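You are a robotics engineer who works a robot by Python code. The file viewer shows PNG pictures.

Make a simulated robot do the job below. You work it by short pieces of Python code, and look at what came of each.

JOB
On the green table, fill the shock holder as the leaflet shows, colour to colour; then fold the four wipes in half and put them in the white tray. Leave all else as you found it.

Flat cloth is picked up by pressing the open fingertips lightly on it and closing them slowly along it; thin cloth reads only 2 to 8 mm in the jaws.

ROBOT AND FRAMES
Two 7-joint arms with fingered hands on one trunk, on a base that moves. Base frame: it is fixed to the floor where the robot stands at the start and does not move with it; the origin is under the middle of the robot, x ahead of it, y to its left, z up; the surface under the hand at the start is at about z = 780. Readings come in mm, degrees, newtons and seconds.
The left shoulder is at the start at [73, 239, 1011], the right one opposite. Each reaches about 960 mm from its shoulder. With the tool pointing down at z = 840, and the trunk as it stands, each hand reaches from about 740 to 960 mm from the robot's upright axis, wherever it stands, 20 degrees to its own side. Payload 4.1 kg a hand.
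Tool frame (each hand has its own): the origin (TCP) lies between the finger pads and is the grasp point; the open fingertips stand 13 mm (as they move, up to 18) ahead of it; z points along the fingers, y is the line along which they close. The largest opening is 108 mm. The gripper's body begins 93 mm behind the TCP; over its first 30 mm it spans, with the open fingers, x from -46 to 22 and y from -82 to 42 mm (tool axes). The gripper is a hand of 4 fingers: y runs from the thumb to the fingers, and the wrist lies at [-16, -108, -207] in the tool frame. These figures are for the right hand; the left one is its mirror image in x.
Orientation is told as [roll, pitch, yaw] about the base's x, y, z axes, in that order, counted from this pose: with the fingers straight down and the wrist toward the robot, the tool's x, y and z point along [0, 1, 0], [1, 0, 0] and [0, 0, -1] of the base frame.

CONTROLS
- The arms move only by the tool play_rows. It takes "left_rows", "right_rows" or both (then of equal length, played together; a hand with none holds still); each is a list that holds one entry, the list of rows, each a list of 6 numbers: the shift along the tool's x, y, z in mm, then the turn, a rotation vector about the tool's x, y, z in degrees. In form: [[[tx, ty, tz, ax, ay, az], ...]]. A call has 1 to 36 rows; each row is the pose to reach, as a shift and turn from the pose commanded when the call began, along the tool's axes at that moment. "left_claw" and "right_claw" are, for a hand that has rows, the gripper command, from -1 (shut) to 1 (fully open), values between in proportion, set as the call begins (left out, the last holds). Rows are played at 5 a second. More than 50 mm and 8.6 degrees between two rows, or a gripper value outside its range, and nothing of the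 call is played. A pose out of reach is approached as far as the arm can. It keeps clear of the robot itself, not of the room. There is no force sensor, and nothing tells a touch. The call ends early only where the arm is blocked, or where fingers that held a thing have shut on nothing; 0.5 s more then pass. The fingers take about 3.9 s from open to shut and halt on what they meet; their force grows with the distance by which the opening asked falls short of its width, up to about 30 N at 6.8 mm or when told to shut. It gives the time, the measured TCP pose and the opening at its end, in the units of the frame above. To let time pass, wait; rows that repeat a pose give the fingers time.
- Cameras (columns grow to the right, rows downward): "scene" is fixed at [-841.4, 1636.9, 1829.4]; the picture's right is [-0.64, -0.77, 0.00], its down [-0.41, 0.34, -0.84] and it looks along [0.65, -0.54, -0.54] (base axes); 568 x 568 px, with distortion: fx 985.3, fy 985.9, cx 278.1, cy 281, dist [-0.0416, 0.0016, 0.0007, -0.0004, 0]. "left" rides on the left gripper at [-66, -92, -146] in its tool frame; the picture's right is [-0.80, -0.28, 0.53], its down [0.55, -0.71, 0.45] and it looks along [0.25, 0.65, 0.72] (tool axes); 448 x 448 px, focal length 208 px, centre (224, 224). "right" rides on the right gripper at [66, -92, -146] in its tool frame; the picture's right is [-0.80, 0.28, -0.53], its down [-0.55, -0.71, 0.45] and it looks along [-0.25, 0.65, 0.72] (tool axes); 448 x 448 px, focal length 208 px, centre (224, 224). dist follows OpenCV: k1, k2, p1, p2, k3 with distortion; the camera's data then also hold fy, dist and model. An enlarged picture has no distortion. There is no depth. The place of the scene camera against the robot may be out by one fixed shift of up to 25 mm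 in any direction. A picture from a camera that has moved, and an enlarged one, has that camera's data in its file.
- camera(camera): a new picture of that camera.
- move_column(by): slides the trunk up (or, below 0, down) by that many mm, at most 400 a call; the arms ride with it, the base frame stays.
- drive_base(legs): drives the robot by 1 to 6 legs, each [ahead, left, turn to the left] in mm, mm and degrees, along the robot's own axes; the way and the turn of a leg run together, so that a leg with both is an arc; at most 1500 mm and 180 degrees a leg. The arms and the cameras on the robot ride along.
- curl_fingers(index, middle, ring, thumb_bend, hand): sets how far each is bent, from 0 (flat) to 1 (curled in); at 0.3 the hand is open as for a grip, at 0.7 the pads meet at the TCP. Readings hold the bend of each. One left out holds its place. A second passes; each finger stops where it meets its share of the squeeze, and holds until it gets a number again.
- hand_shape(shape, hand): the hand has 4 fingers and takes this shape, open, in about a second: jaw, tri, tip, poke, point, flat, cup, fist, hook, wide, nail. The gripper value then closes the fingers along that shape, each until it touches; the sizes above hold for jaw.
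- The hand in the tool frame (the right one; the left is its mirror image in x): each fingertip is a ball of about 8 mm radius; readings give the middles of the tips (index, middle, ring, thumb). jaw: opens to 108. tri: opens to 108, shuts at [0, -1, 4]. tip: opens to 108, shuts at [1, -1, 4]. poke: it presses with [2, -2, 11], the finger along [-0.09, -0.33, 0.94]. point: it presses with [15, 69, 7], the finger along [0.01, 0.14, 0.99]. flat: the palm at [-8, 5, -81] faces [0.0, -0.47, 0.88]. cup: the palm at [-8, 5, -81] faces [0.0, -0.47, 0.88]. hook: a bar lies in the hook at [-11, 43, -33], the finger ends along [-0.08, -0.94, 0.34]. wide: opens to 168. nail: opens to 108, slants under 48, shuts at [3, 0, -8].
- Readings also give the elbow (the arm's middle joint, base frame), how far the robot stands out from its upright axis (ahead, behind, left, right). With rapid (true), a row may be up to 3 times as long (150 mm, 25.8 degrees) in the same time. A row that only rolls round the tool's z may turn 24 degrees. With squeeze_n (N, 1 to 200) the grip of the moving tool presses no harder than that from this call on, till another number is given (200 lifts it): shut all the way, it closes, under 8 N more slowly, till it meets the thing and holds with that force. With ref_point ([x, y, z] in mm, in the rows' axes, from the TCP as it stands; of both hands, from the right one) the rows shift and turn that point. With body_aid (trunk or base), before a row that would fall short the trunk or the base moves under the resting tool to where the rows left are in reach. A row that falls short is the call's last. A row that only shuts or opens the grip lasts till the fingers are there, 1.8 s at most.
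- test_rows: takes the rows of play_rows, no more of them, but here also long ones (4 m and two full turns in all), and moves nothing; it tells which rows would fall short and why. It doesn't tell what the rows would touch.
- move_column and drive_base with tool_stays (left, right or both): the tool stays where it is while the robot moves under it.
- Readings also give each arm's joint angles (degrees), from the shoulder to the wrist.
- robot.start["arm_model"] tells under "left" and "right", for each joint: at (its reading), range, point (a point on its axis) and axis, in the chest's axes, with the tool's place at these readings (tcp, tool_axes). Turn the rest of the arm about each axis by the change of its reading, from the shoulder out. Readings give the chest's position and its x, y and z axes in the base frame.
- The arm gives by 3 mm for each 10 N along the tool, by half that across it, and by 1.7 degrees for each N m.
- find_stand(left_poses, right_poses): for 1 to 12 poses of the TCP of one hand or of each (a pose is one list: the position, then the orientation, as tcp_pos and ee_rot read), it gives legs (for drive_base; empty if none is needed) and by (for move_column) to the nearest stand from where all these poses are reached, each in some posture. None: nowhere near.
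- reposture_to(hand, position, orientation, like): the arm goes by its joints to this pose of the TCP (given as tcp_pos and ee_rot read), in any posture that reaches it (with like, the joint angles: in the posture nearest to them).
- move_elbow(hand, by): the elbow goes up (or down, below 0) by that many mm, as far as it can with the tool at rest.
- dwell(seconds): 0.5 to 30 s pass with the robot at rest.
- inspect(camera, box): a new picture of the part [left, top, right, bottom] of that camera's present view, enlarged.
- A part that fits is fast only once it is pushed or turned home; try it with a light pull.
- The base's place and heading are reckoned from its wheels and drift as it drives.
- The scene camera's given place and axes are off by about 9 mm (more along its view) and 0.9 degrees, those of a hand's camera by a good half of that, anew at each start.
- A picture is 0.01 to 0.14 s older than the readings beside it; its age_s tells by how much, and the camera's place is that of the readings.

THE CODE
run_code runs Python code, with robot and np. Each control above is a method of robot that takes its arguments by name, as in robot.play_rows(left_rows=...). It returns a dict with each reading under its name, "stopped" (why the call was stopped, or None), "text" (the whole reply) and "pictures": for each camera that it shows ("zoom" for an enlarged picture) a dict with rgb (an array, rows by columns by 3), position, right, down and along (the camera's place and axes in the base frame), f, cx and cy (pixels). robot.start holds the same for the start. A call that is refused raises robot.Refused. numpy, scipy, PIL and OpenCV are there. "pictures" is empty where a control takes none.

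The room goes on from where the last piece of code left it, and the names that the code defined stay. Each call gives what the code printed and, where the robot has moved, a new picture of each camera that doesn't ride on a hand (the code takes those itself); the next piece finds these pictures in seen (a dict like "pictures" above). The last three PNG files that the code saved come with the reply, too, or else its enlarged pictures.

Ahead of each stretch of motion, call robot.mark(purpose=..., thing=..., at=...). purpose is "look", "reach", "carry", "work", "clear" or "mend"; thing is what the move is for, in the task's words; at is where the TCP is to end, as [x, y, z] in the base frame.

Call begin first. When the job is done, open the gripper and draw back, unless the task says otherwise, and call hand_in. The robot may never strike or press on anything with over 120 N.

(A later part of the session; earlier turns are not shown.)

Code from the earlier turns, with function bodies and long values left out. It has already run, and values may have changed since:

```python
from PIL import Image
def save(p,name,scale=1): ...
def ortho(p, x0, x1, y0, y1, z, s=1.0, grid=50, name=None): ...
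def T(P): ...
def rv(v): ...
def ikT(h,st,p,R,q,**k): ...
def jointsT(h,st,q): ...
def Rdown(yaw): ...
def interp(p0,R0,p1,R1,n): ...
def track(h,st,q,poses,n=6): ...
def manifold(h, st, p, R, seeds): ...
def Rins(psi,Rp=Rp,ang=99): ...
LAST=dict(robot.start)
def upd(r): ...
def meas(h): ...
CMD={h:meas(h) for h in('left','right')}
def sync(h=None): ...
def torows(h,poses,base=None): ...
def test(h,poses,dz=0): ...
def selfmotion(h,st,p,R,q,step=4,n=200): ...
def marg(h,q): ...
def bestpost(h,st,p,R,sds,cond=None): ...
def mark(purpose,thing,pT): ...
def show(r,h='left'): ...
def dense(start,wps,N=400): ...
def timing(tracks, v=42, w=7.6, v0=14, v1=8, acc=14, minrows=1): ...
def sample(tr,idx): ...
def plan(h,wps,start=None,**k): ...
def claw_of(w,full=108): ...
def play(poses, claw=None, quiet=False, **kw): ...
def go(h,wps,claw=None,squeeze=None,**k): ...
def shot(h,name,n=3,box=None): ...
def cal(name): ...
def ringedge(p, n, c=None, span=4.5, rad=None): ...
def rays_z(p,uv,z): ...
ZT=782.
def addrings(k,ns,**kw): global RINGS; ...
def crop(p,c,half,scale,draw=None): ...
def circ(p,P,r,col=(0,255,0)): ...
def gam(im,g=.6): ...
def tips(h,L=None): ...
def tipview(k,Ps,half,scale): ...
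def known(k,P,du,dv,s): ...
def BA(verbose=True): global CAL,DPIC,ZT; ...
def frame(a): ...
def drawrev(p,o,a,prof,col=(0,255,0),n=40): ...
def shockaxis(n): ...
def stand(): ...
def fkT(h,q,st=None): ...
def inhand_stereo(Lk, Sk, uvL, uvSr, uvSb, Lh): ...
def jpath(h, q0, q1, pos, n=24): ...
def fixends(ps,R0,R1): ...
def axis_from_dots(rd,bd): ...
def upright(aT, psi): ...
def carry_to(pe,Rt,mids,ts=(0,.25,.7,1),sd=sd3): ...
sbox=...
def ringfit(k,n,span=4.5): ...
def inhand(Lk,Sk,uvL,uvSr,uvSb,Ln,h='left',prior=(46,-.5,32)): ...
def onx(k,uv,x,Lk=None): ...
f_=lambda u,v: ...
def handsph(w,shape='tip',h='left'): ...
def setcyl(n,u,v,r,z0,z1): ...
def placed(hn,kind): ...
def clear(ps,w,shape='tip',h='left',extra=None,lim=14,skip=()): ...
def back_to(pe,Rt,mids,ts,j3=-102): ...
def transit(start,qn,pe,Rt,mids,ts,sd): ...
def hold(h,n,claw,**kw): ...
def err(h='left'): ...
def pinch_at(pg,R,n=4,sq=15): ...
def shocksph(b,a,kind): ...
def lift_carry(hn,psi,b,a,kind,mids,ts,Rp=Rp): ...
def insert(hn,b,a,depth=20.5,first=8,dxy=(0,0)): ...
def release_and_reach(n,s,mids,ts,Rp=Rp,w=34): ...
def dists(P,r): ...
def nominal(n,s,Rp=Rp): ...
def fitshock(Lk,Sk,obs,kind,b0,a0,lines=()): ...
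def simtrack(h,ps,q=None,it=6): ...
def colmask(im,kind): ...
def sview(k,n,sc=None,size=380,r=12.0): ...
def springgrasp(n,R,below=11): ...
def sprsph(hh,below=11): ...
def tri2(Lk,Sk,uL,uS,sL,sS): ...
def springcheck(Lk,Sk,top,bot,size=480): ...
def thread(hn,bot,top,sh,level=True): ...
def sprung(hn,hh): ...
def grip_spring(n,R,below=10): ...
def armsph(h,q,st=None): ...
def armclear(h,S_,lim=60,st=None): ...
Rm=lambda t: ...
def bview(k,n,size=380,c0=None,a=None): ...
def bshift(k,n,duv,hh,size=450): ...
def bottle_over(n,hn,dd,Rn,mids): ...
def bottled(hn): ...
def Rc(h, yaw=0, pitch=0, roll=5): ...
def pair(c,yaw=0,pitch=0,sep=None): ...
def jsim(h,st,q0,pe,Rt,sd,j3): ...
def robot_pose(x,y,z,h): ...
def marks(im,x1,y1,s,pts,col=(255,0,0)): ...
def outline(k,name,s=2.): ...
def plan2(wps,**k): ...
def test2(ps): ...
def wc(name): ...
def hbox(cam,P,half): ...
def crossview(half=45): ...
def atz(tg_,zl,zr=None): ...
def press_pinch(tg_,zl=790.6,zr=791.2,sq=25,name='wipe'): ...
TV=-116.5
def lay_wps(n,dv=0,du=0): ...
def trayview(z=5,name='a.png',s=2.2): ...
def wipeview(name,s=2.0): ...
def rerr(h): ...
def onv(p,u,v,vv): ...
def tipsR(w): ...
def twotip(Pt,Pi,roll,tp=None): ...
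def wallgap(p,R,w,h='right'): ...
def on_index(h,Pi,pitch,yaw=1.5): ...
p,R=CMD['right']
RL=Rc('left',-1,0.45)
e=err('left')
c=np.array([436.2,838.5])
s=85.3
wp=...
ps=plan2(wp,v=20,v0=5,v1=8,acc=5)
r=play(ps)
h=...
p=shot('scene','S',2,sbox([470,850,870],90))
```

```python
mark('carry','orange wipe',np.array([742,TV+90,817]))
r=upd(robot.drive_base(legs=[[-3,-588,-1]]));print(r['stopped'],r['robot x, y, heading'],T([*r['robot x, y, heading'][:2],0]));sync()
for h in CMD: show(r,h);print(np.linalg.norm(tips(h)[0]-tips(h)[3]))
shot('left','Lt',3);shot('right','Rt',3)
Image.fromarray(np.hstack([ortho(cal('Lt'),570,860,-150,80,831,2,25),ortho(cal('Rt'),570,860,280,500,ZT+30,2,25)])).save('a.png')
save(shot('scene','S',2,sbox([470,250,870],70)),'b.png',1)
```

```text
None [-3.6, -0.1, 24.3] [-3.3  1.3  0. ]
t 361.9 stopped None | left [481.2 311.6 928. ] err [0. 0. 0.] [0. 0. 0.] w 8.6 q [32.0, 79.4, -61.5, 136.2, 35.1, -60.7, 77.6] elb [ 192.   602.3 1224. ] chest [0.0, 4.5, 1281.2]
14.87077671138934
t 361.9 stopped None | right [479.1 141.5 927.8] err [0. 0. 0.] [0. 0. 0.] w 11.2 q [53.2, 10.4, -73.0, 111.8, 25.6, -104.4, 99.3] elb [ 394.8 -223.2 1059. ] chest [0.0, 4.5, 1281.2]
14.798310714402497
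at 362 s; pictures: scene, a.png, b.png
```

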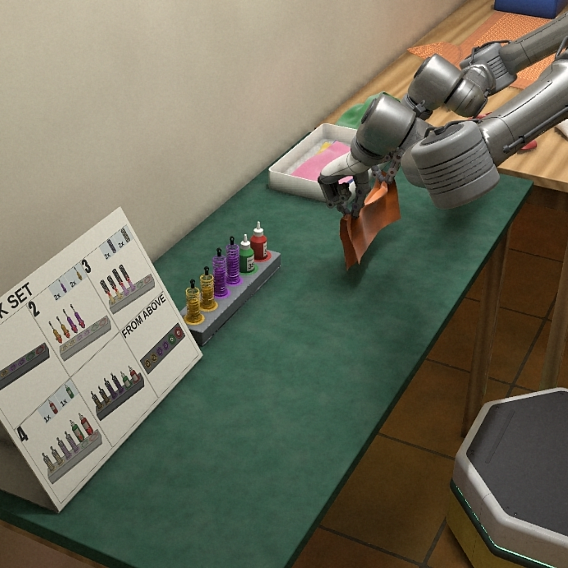

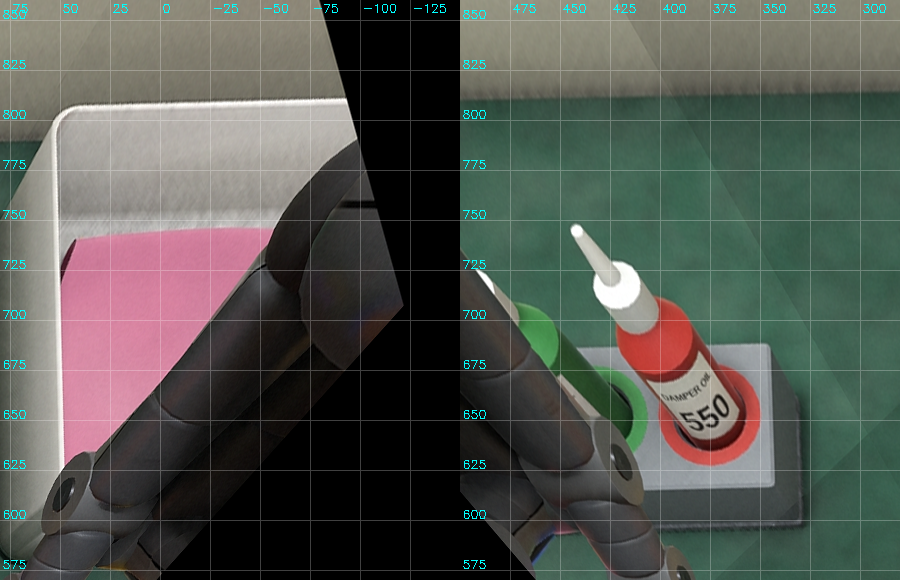

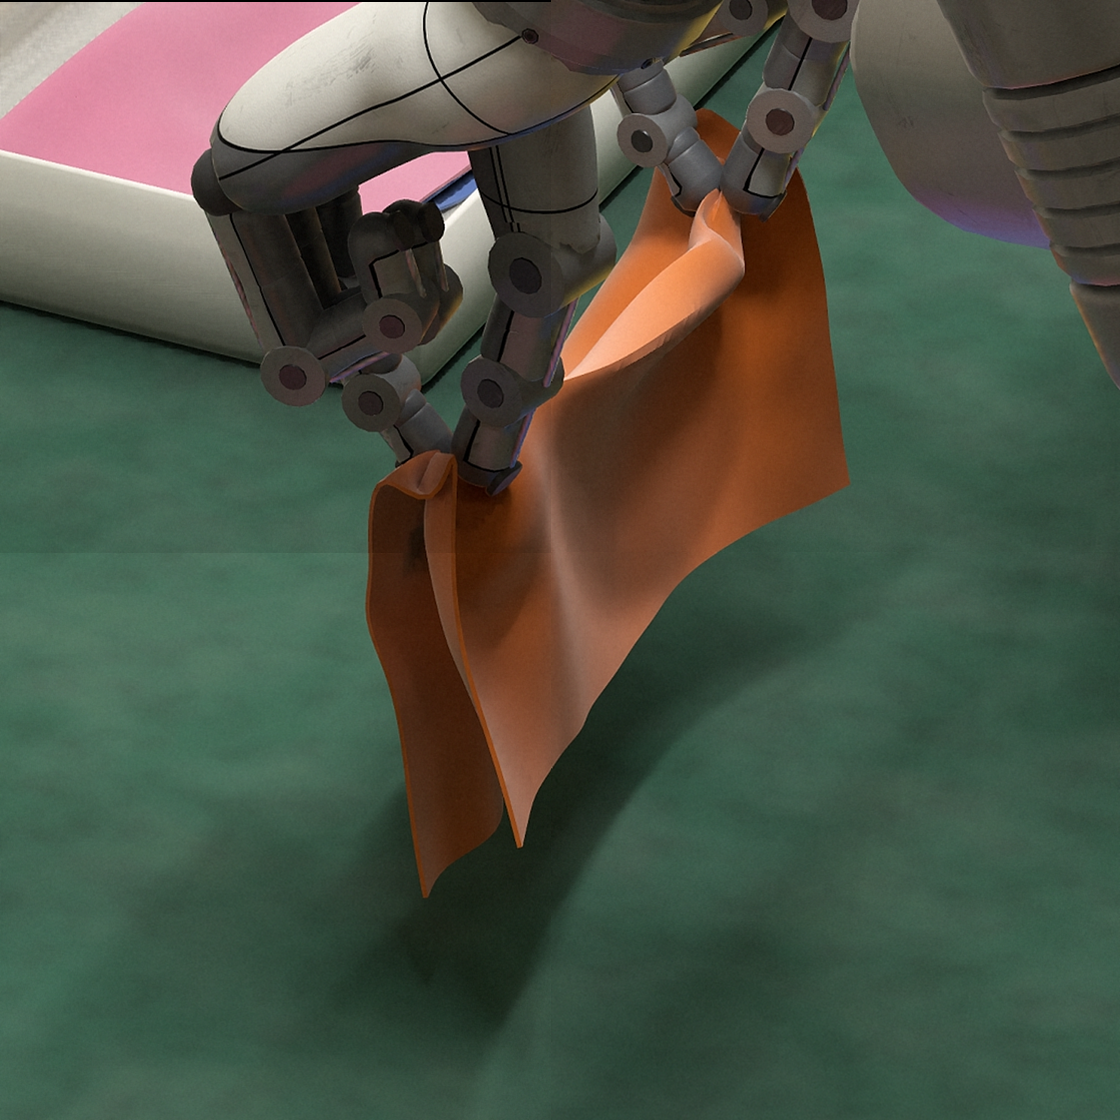

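```python
s=85.5;tv=-107;y=1.0
wp=[pair([502,100,931],y*.5,10,s),pair([530,tv+45,930],y,11,s),pair([573,tv+6,919],y,12,s),pair([648,tv-1,884],y,13,s),pair([715,tv,845],y,14,s),pair([750,tv,817],y,15,s)]
ps=plan2(wp,v=23,v0=7,v1=4,acc=4)
print(len(ps['left']),test2(ps)[:40])
r=play(ps)
for h in CMD: print(h,tips(h)[[0,3]],np.linalg.norm(tips(h)[0]-tips(h)[3]))
def trayview(z=5,name='a.png',s=2.2):
    shot('left','Lt',3,[130,130,448,448]);shot('right','Rt',3,[0,130,318,448])
    Image.fromarray(np.hstack([ortho(cal(k),600,820,-270,60,ZT+z,s,25) for k in('Lt','Rt')])).save(name)
trayview(z=17)
```

```text
28 every row is in reach
left fingertips at
t 369.1 stopped None | left [748.4 -21.8 817.2] err [-0.1 -0.3  0.2] [ 0.  -0.   0.1] w 8.6 q [63.4, 10.2, -71.1, 52.8, 48.0, -60.5, 63.4] elb [ 425.1  217.  1119. ] chest [3.5, 2.0, 1282.0]
t 369.1 stopped None | right [ 751.9 -192.8  816.7] err [ 0.4 -0.3 -0.3] [ 0.1 -0.4  0.1] w 11.2 q [52.8, 35.2, -62.7, 70.3, 51.2, -58.6, 49.5] elb [ 395.1 -381.3 1113. ] chest [3.5, 2.0, 1282.0]
left [[753.4 -24.3 811.9]
 [739.7 -23.2 817.5]] 14.870776711389448
right [[ 759.9 -190.5  812.1]
 [ 746.1 -190.8  817.4]] 14.798310714402495
at 369 s; pictures: scene, a.png
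```

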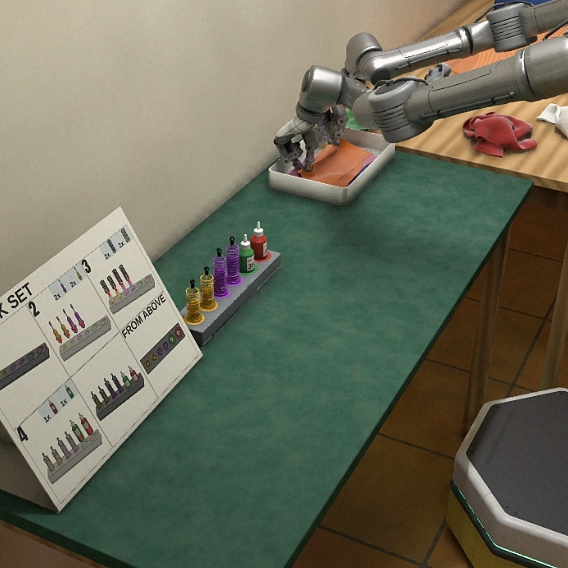

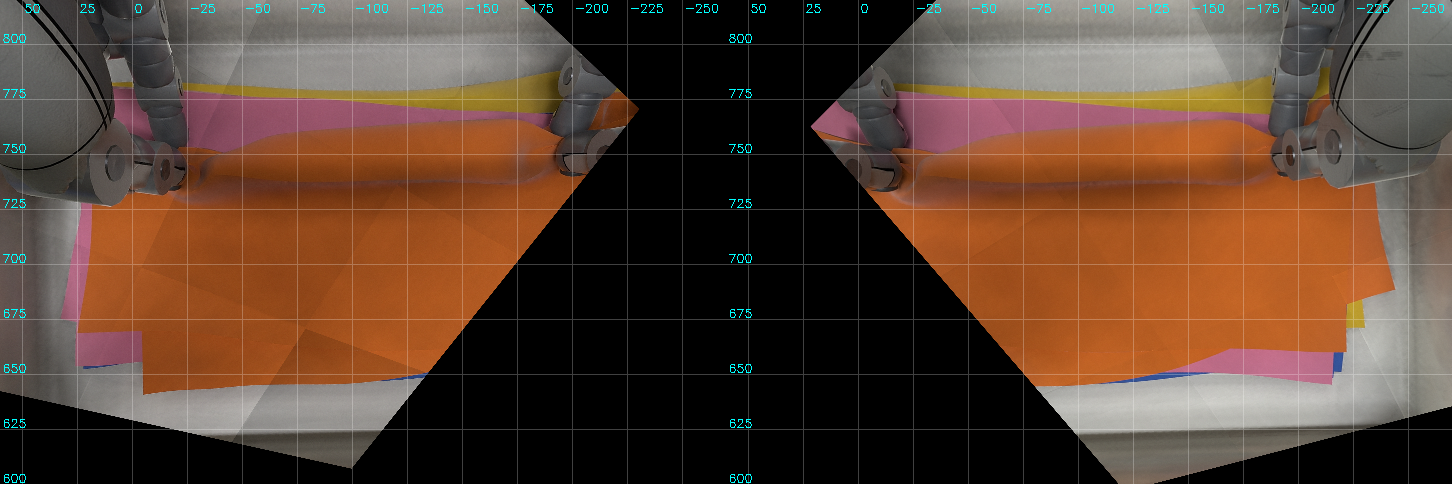

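```python
def wallgap2(p,R,w,h):
    S=handsph(w,'tip',h);C=p+S[:,:3]@R.T;C=C.copy();C[:,:2]=(C[:,:2]-[711,-105])@rv([0,0,1.1])[:2,:2];out=[]
    for nm,ax,lo,hi in(('left',1,152,155.5),('right',1,-155.5,-152),('far',0,96.5,100),('near',0,-100,-96.5)):
        d=np.hypot(np.maximum(0,np.maximum(lo-C[:,ax],C[:,ax]-hi)),np.maximum(0,C[:,2]-831))-S[:,3];out.append(round(float(d.min()),1))
    return out
PIV=np.array([772.6,-111]);Q={'left':np.array([692.,-13]),'right':np.array([697.,-183])}
def rotQ(q,a): return PIV+rv([0,0,a])[:2,:2]@(q-PIV)
def idx_pose(h,P,pitch=9,yaw=1):
    R=Rc(h,yaw,pitch);return (np.array(P,float)-R@np.array([0,17,4.5]),R)
for a in(0,13.2):
    for h in Q: print(a,h,rotQ(Q[h],a),wallgap2(*idx_pose(h,[*rotQ(Q[h],a),802.5]),18,h))
mark('clear','orange wipe',np.array([690,-13,822.]))
r=play({h:[CMD[h]]*2 for h in CMD},claw=claw_of(18),quiet=True)
if r['stopped']: sync()
wp=[pair([757,tv,838],1,14,s),pair([722,tv+4,846],1,11,s),{h:idx_pose(h,[Q[h][0]+2,Q[h][1],832]) for h in Q},{h:idx_pose(h,[*Q[h],816]) for h in Q}]
r=play(plan2(wp,v=12,v0=4,v1=4,acc=4))
if r['stopped']: sync()
for h in CMD: print(h,tips(h)[[0,3]],LAST[h+'_fingertips'][0])
trayview(z=17)
save(shot('scene','S',2,sbox([700,TV,800],60)),'b.png',1)
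```

```text
0 left [692. -13.] [17.8, 217.9, 85.6, 29.5]
0 right [ 697. -183.] [206.1, 31.6, 83.9, 31.3]
13.2 left [671.8 -34. ] [37.4, 201.7, 106.0, 9.0]
13.2 right [ 715.4 -198.4] [218.5, 16.8, 66.0, 48.8]
t 374.1 stopped None | left [675.9 -12.1 823.4] err [-0.   0.8  0.3] [-0.   0.2 -0.2] w 15.2 q [55.8, 21.1, -74.1, 81.7, 32.7, -68.2, 80.5] elb [ 404.4  300.1 1090. ] chest [2.9, 1.8, 1281.2]
t 374.1 stopped None | right [ 680.4 -183.4  822.3] err [-0.5  0.3 -0.8] [ 0.2  0.1 -0.1] w 18.7 q [43.8, 42.9, -62.7, 93.0, 36.3, -61.5, 64.7] elb [ 345.9 -439.5 1093. ] chest [2.9, 1.8, 1281.2]
left [[692.2 -12.2 815.2]
 [657.1 -12.1 822.1]] [0.2, 17.4, 5.5]
right [[ 696.5 -182.1  816.5]
 [ 662.  -183.1  821.7]] [0.8, 16.8, 3.3]
at 374 s; pictures: scene, a.png, b.png
```

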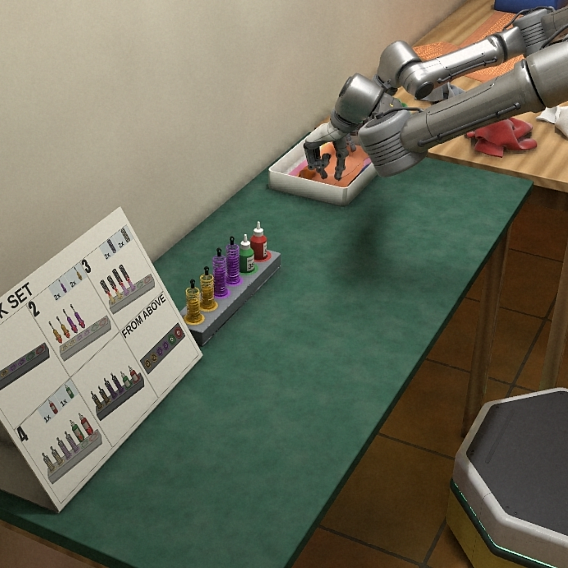

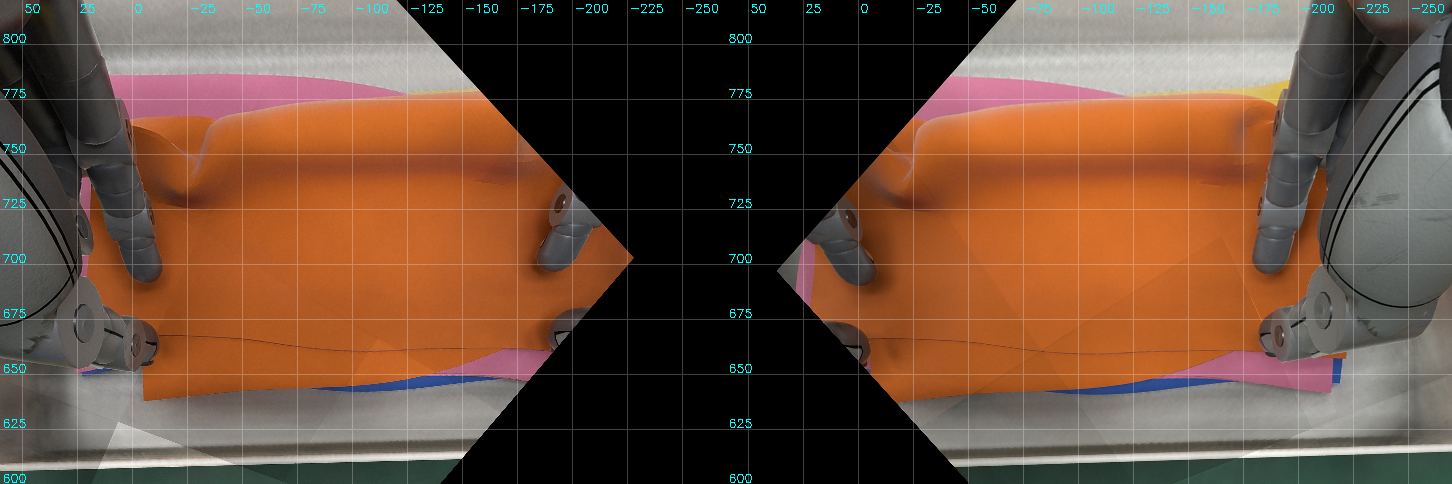

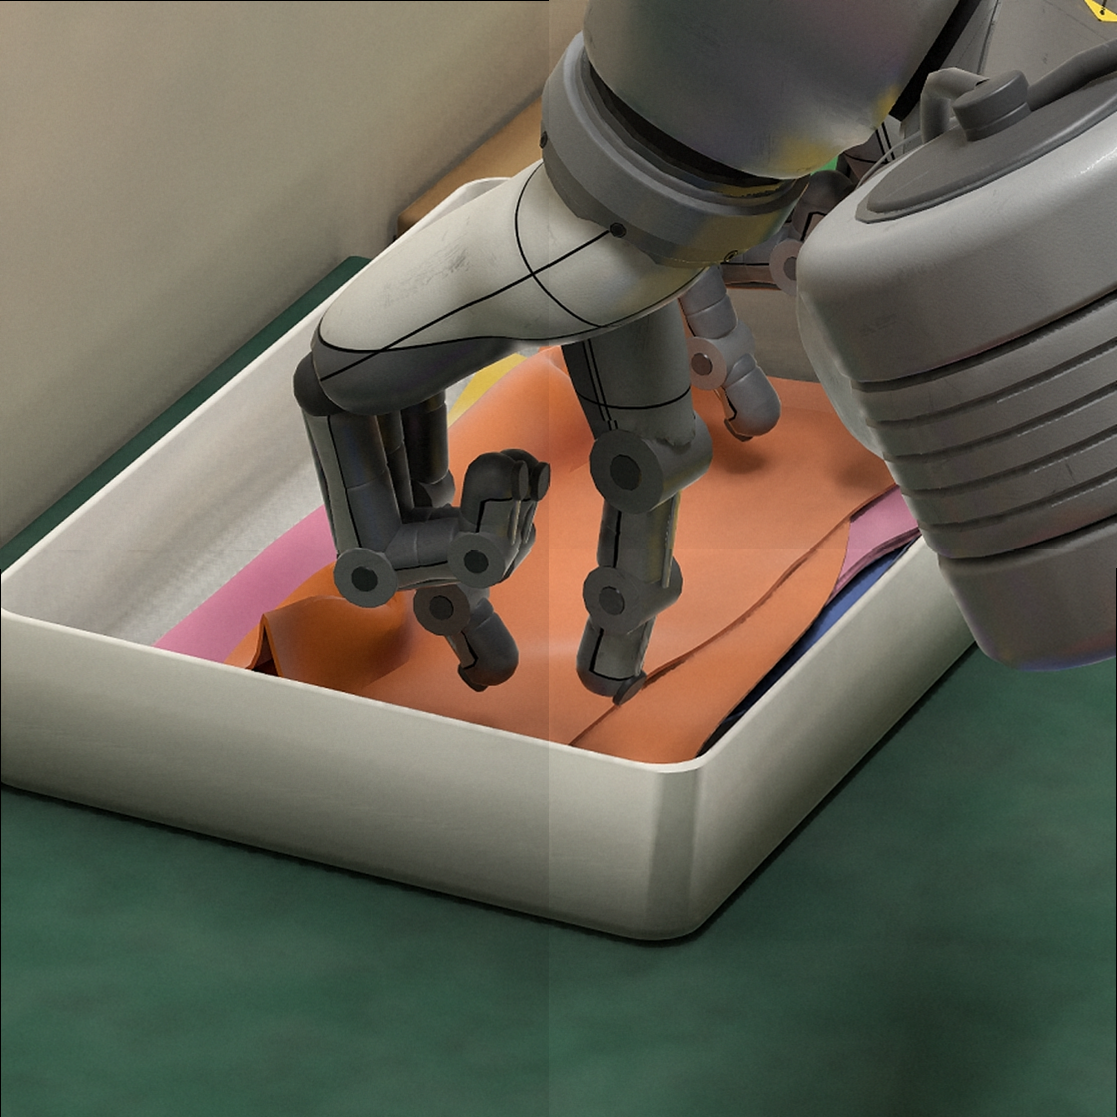

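```python
E={h:err(h) for h in CMD}
def ip(h,a,z,d=(0,0)):
    p,R=on_index(h,[*(rotQ(Q[h],a)+d),z],9,1);return (p-E[h],R)
mark('work','orange wipe',ip('left',13,802.5)[0])
r=play(plan2([{h:ip(h,0,802.6) for h in Q}],v=5,v0=4,v1=2,acc=3),quiet=True)
for h in CMD: print(h,tips(h)[0],err(h)-E[h])
```

```text
left [691.8 -13.4 802.9] [-0.1 -0.4  0.3]
right [ 696.9 -183.1  803.6] [-0.1 -0.1  1. ]
at 375 s; pictures: scene
```

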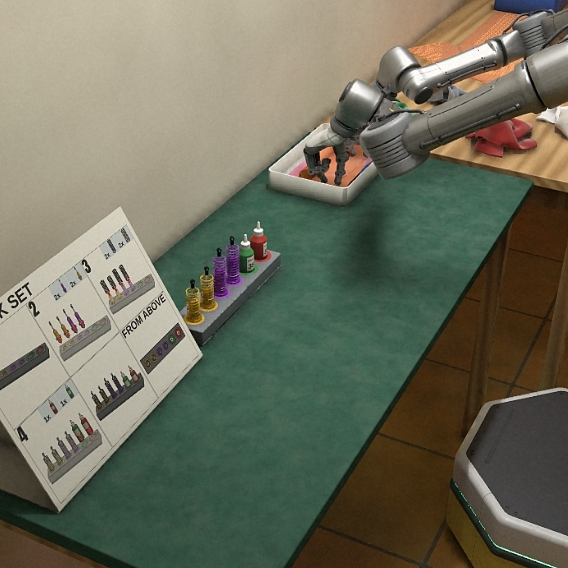

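```python
ZZ={'left':801.8,'right':802.4}
r=play(plan2([{h:ip(h,0.5,ZZ[h]) for h in Q},{h:ip(h,4,ZZ[h]) for h in Q},{h:ip(h,8,ZZ[h]) for h in Q}],v=4,v0=2,v1=3,acc=2),quiet=True)
for h in CMD: print(h,tips(h)[0],err(h)-E[h])
trayview(z=17)
save(shot('scene','S',2,sbox([700,TV,800],60)),'b.png',1)
```

```text
left [678.7 -25.7 802.4] [ 0.4 -0.8 -0.1]
right [ 707.2 -193.6  801.8] [ 0.1 -0.2  0.2]
at 377 s; pictures: scene, a.png, b.png
```

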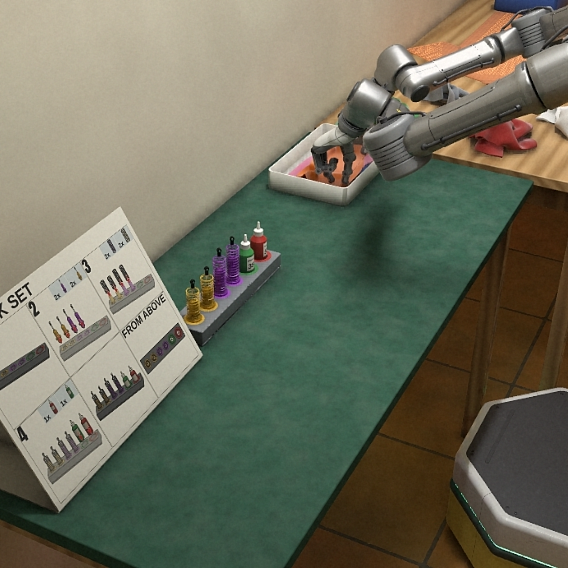

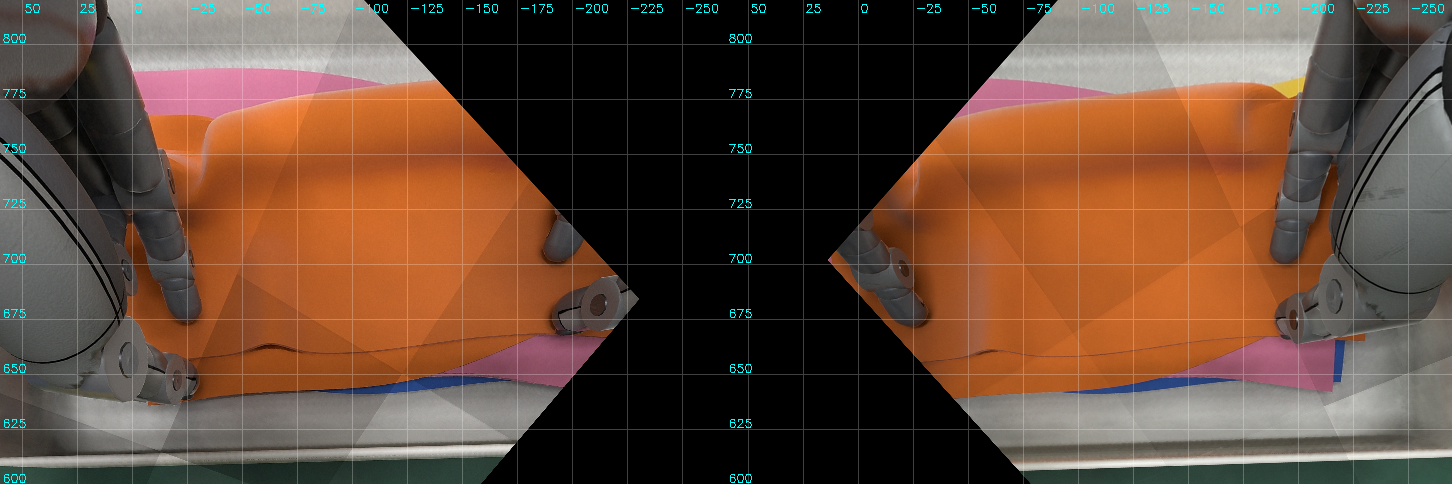

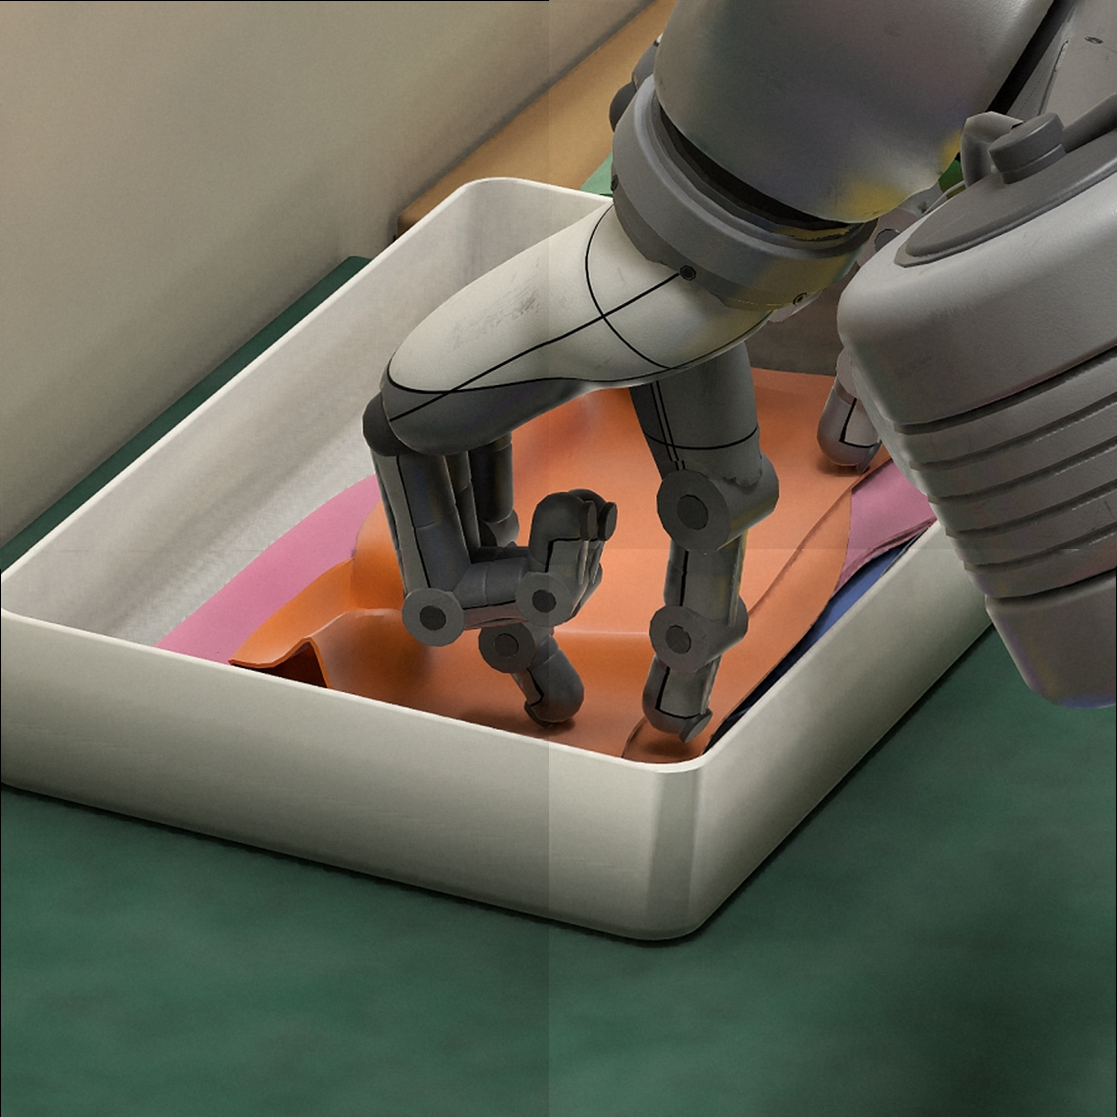

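```python
def ipp(h,P,pitch):
    p,R=on_index(h,P,pitch,1);return (p-E[h],R)
w1={'left':ipp('left',[674,-29.5,801.2],12),'right':ipp('right',[713,-196.5,801.6],9)}
w2={'left':ipp('left',[664,-38,801.0],16),'right':ipp('right',[727,-204,801.6],9)}
for h in w2: print(wallgap2(*w1[h],17,h),wallgap2(*w2[h],17,h))
r=play(plan2([w1,w2],v=4,w=1.6,v0=2,v1=3,acc=2),quiet=True)
for h in CMD: print(h,tips(h)[0],err(h)-E[h])
trayview(z=17)
save(shot('scene','S',2,sbox([700,TV,800],60)),'b.png',1)
```

```text
[33.9, 205.9, 99.3, 14.2] [41.8, 202.6, 102.1, 7.3]
[216.9, 18.0, 67.3, 47.7] [223.2, 11.0, 53.7, 60.7]
left [664.4 -39.  802.2] [ 0.1 -0.6  0.3]
right [ 728.2 -203.5  802.3] [0.2 0.1 0.4]
at 379 s; pictures: scene, a.png, b.png
```

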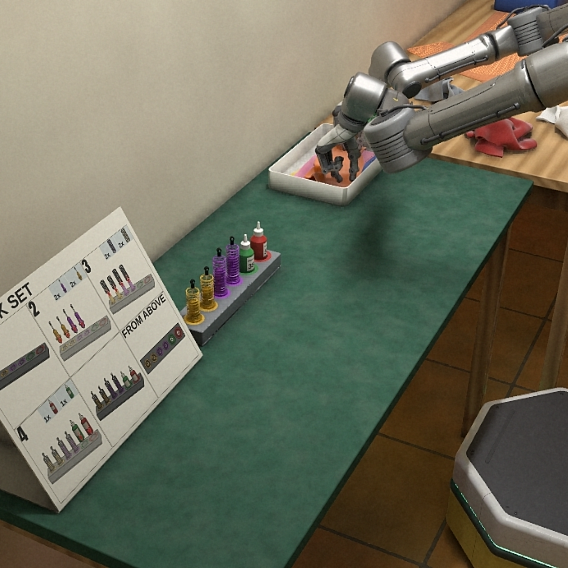

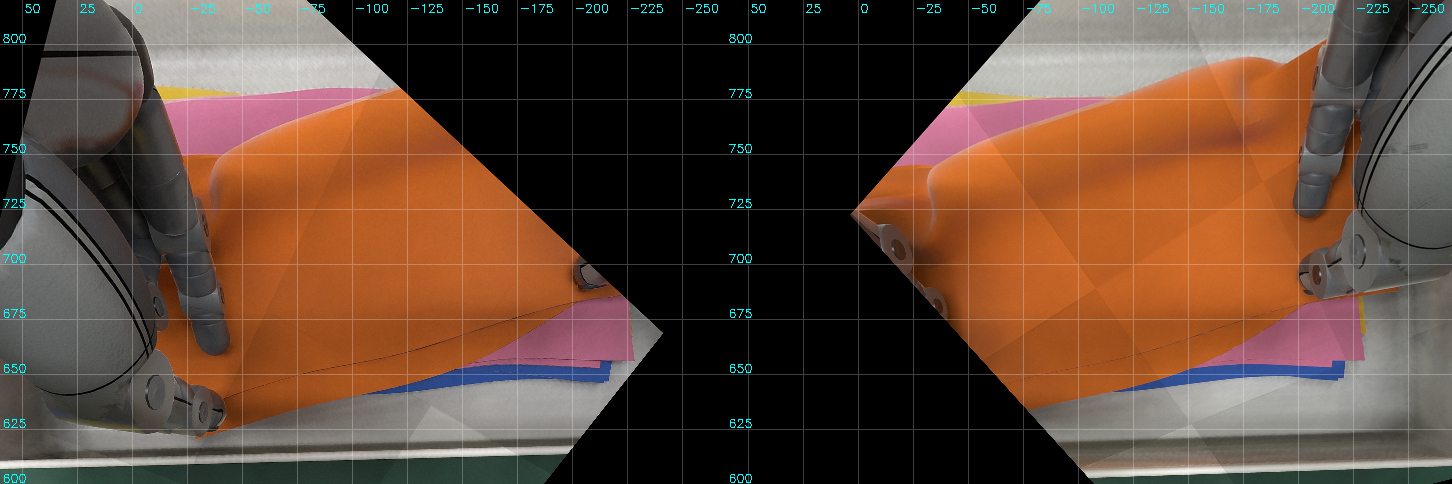

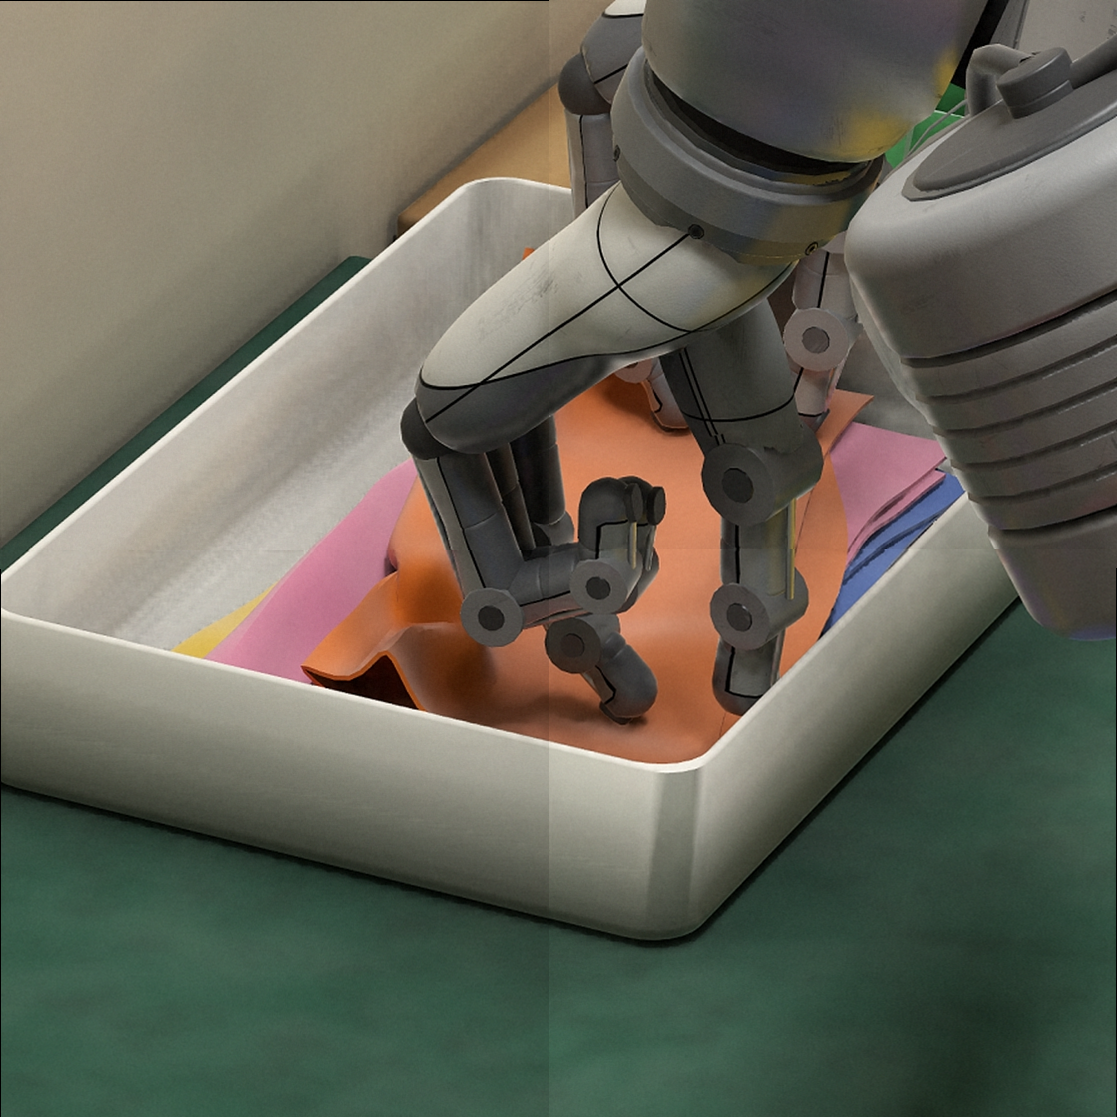

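```python
mark('clear','orange wipe',np.array([700,-20,870.]))
w1={h:(CMD[h][0]+[1,0,22],CMD[h][1]) for h in CMD}
r=play(plan2([w1,pair([692,-107,868],1,5,88)],v=12,v0=4,v1=5,acc=4),quiet=True)
trayview(z=17,s=2.6)
save(shot('scene','S',2,sbox([700,TV,800],60)),'b.png',1)
```

```text
at 381 s; pictures: scene, a.png, b.png
```

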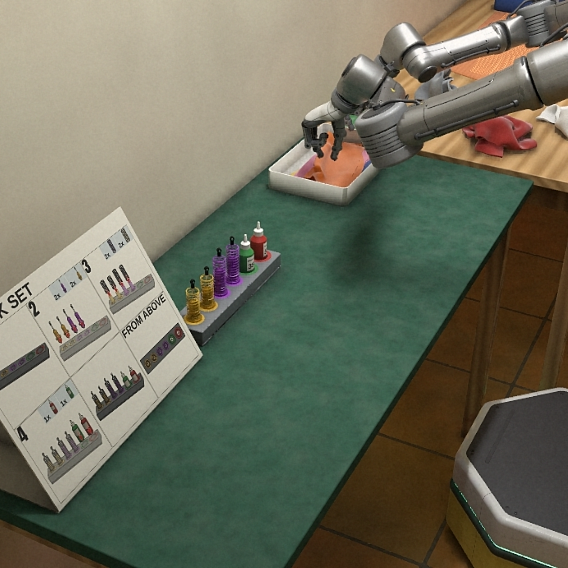

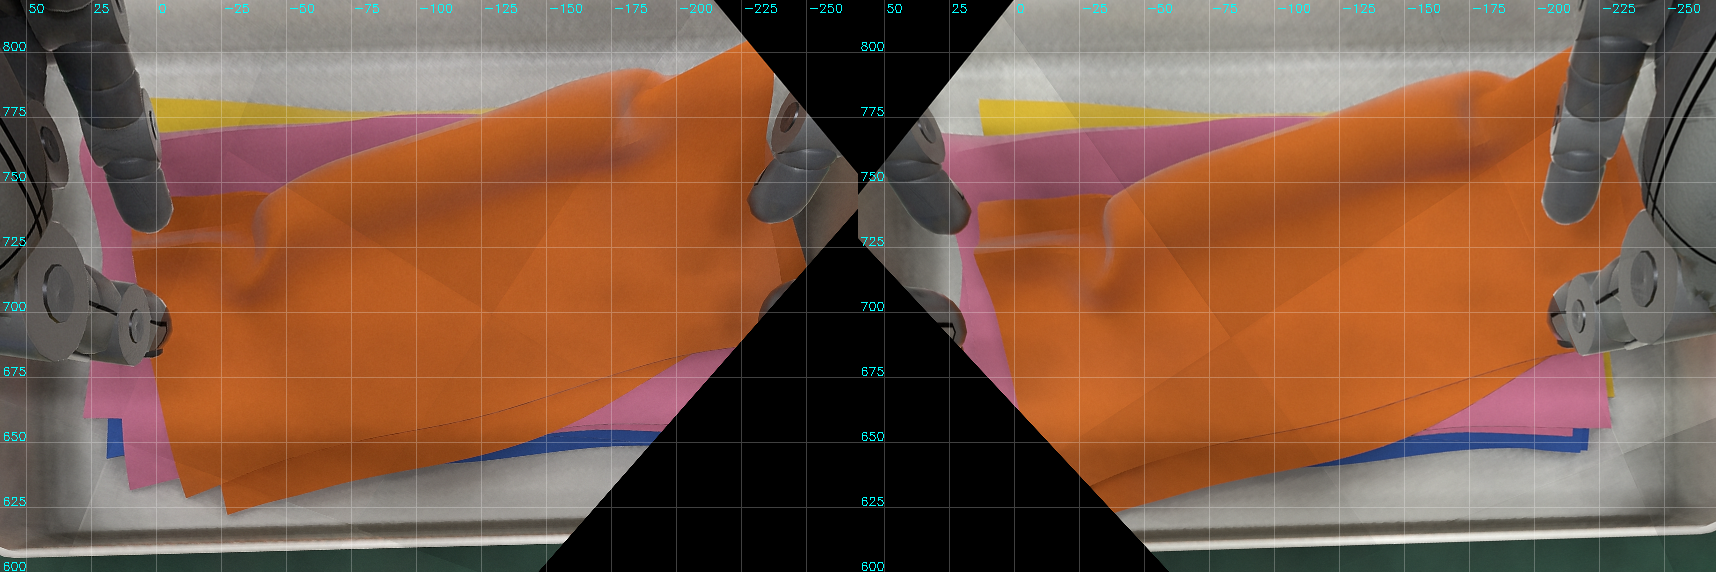

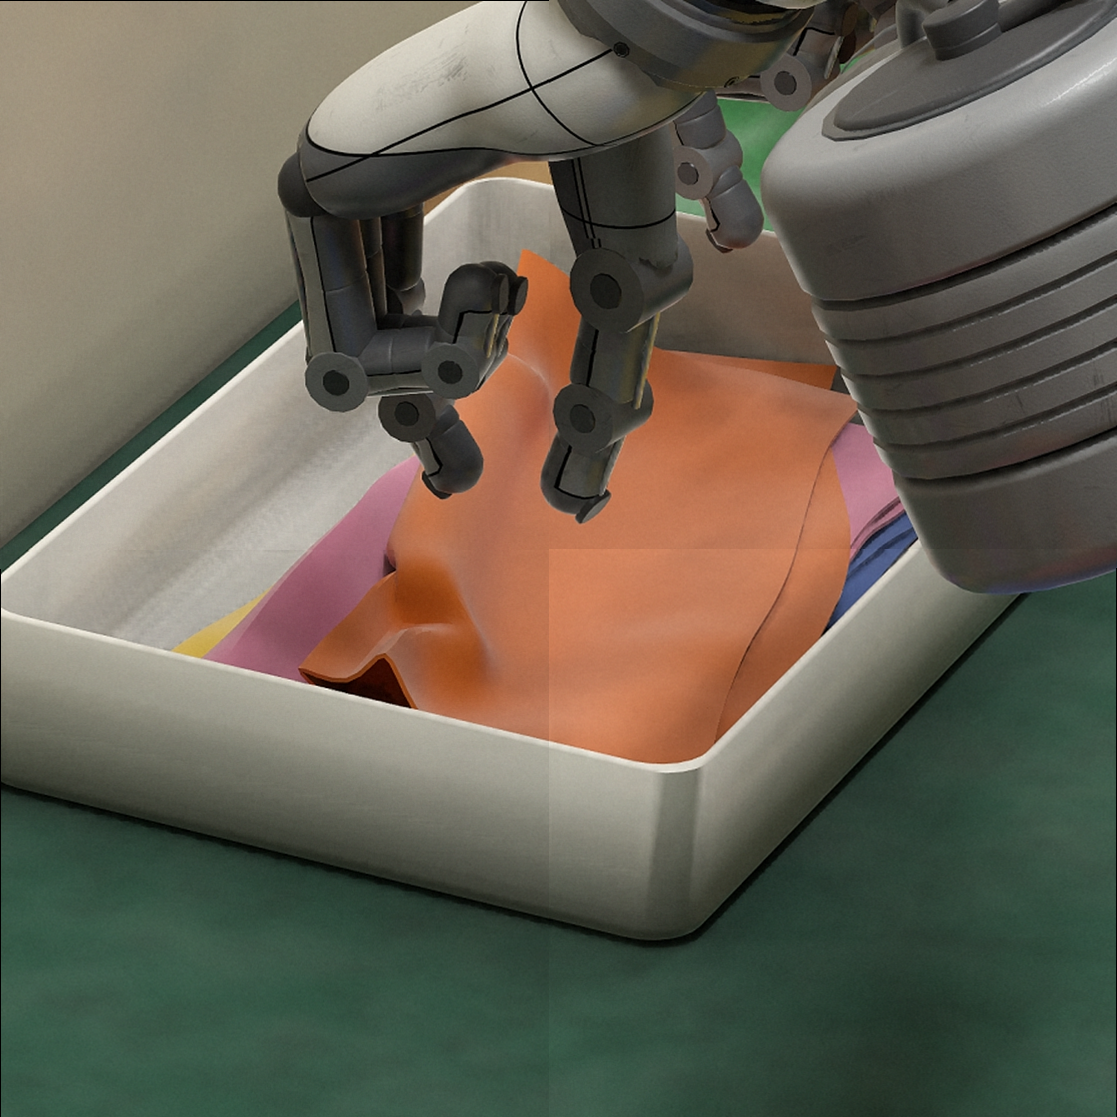

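```python
mark('mend','orange wipe',np.array([674,-15,808.]))
A0={'left':np.array([666.,-38]),'right':np.array([727.,-202])}
def ipa(h,a,z,pitch): return ipp(h,[*rotQ(A0[h],a),z],pitch)
for a in(0,-7,-14): print(a,[rotQ(A0[h],a).round(1) for h in A0])
wp=[{'left':ipa('left',0,832,14),'right':ipa('right',0,832,9)},{'left':ipa('left',0,814,14),'right':ipa('right',0,814,9)},{'left':ipa('left',0,800.7,14),'right':ipa('right',0,801.1,9)}]
for h in A0: print(wallgap2(*wp[-1][h],17,h))
r=play(plan2(wp,v=11,v0=5,v1=2,acc=3),quiet=True)
for h in CMD: print(h,tips(h)[0],err(h)-E[h])
wp=[{'left':ipa('left',-4,800.7,13),'right':ipa('right',-4,801.1,9)},{'left':ipa('left',-9,800.7,12),'right':ipa('right',-9,801.1,9)}]
r=play(plan2(wp,v=4,w=1.6,v0=2,v1=3,acc=2),quiet=True)
for h in CMD: print(h,tips(h)[0],err(h)-E[h])
trayview(z=17,s=2.6)
save(shot('scene','S',2,sbox([700,TV,800],60)),'b.png',1)
```

```text
0 [array([666., -38.]), array([ 727., -202.])]
-7 [array([675.7, -25.6]), array([ 716.2, -195.8])]
-14 [array([686.8, -14.4]), array([ 706.3, -188.3])]
[41.4, 200.6, 103.2, 7.0]
[222.0, 13.1, 54.6, 60.2]
left [664.6 -39.3 801.1] [ 0.2 -1.   0. ]
right [ 727.1 -202.3  801.9] [ 0.1 -0.3  0.7]
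left [679.  -22.2 801.4] [ 0.2 -1.   0.8]
right [ 713.1 -192.8  802.9] [-0.1 -0.1  0.8]
at 385 s; pictures: scene, a.png, b.png
```

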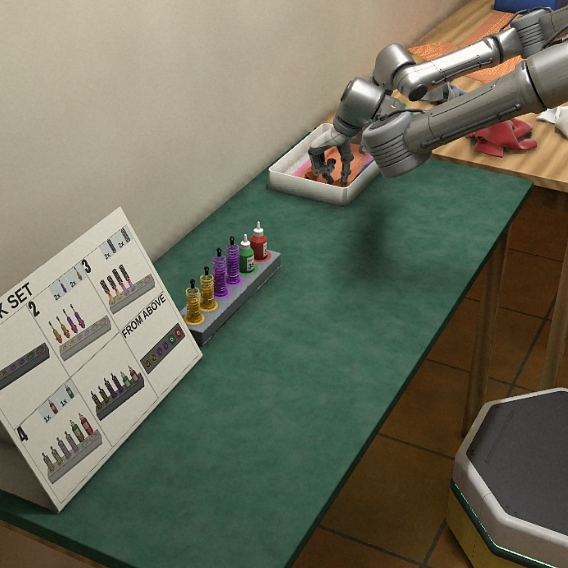

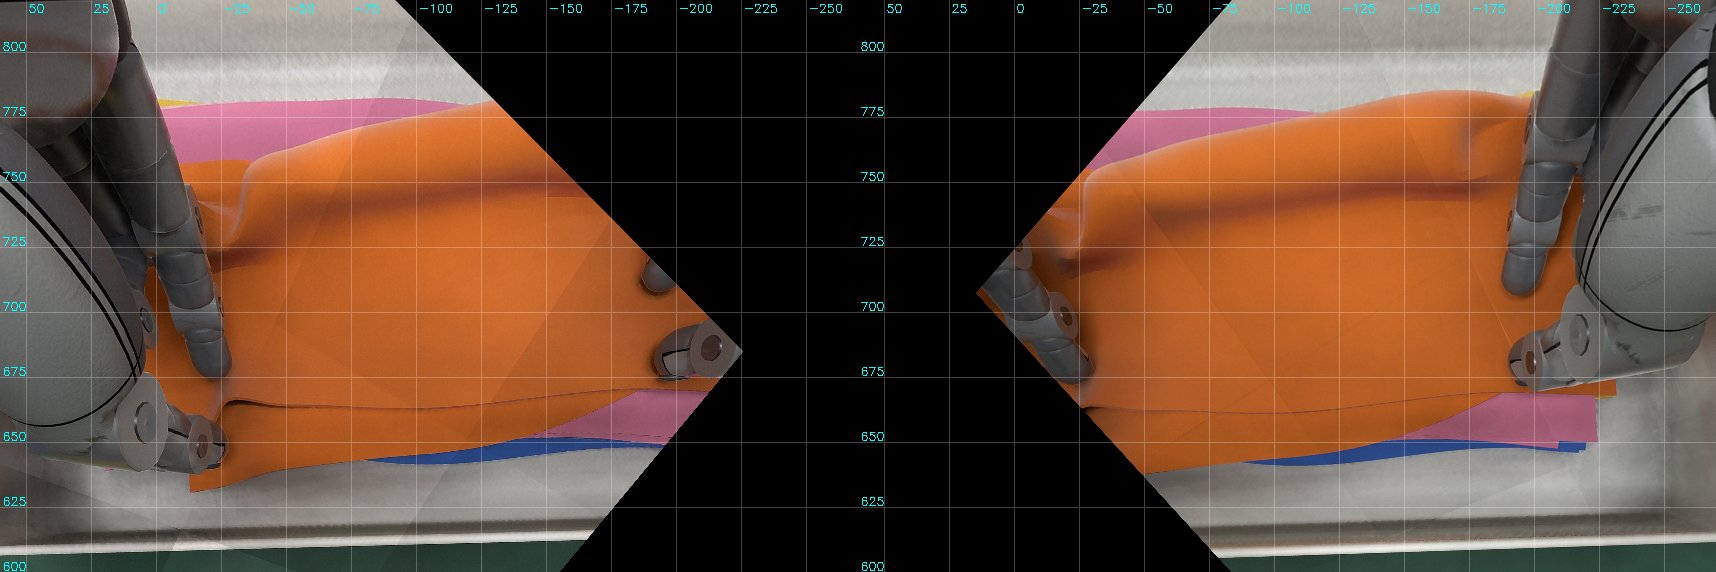

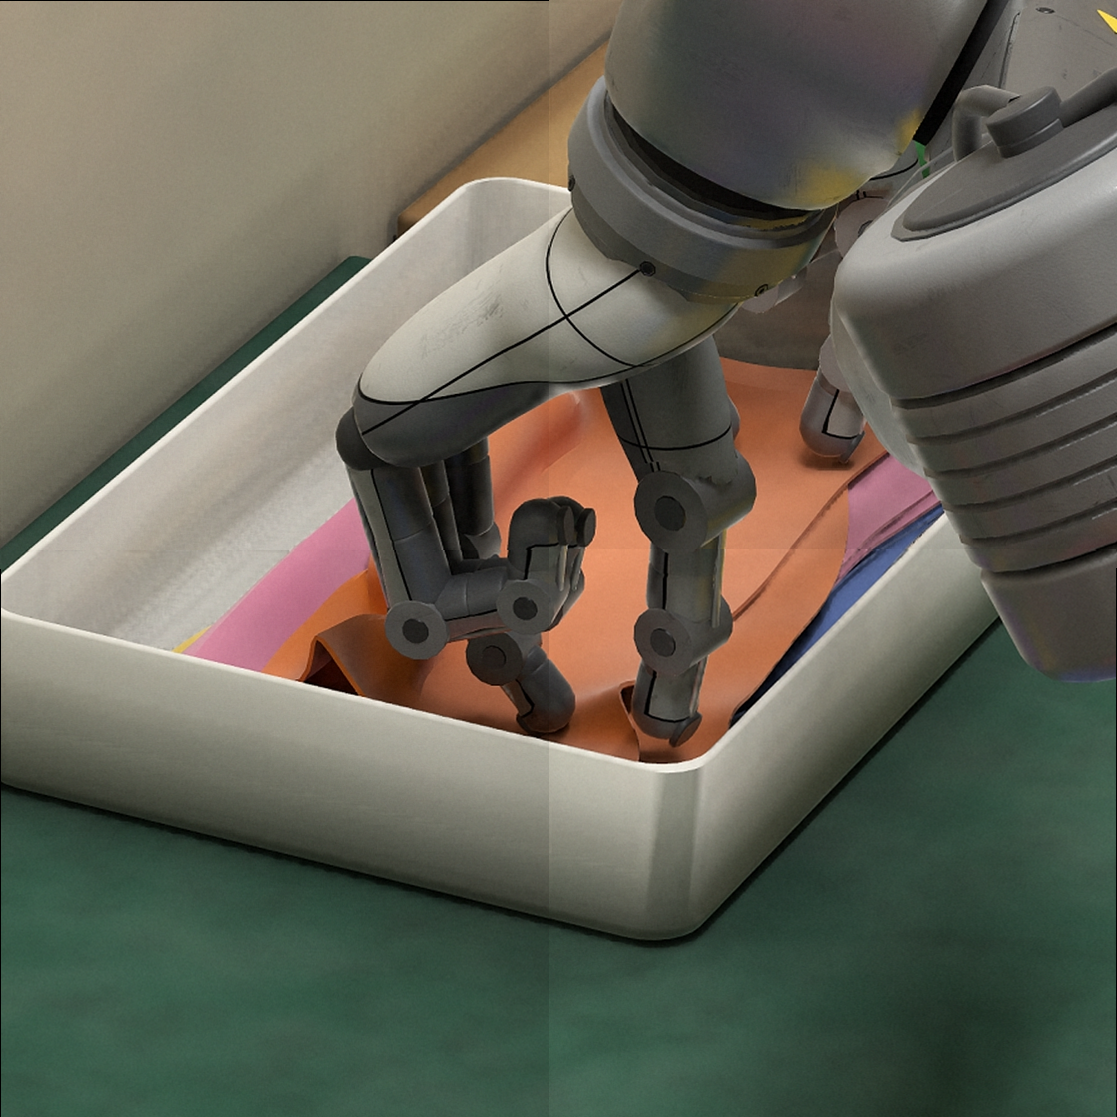

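```python
wp=[{'left':ipa('left',-8,801.6,12),'right':ipa('right',-8,802.3,9)},{'left':ipa('left',-4,801.6,13),'right':ipa('right',-4,802.3,9)},{'left':ipa('left',0.5,801.2,15),'right':ipa('right',0.5,802.0,9)}]
r=play(plan2(wp,v=4,w=1.6,v0=2,v1=3,acc=2),quiet=True)
for h in CMD: print(h,tips(h)[0],err(h)-E[h])
mark('clear','orange wipe',np.array([692,-19,868.]))
w1={h:(CMD[h][0]+[1,0,22],CMD[h][1]) for h in CMD}
r=play(plan2([w1,pair([700,-107,862],1,5,88)],v=12,v0=4,v1=5,acc=4),quiet=True)
trayview(z=14,s=2.6)
save(shot('scene','S',2,sbox([700,TV,800],60)),'b.png',1)
```

```text
left [666.9 -40.  801. ] [ 0.8 -0.6  0.6]
right [ 727.1 -203.   803.1] [0.3 0.2 0.4]
at 389 s; pictures: scene, a.png, b.png
```

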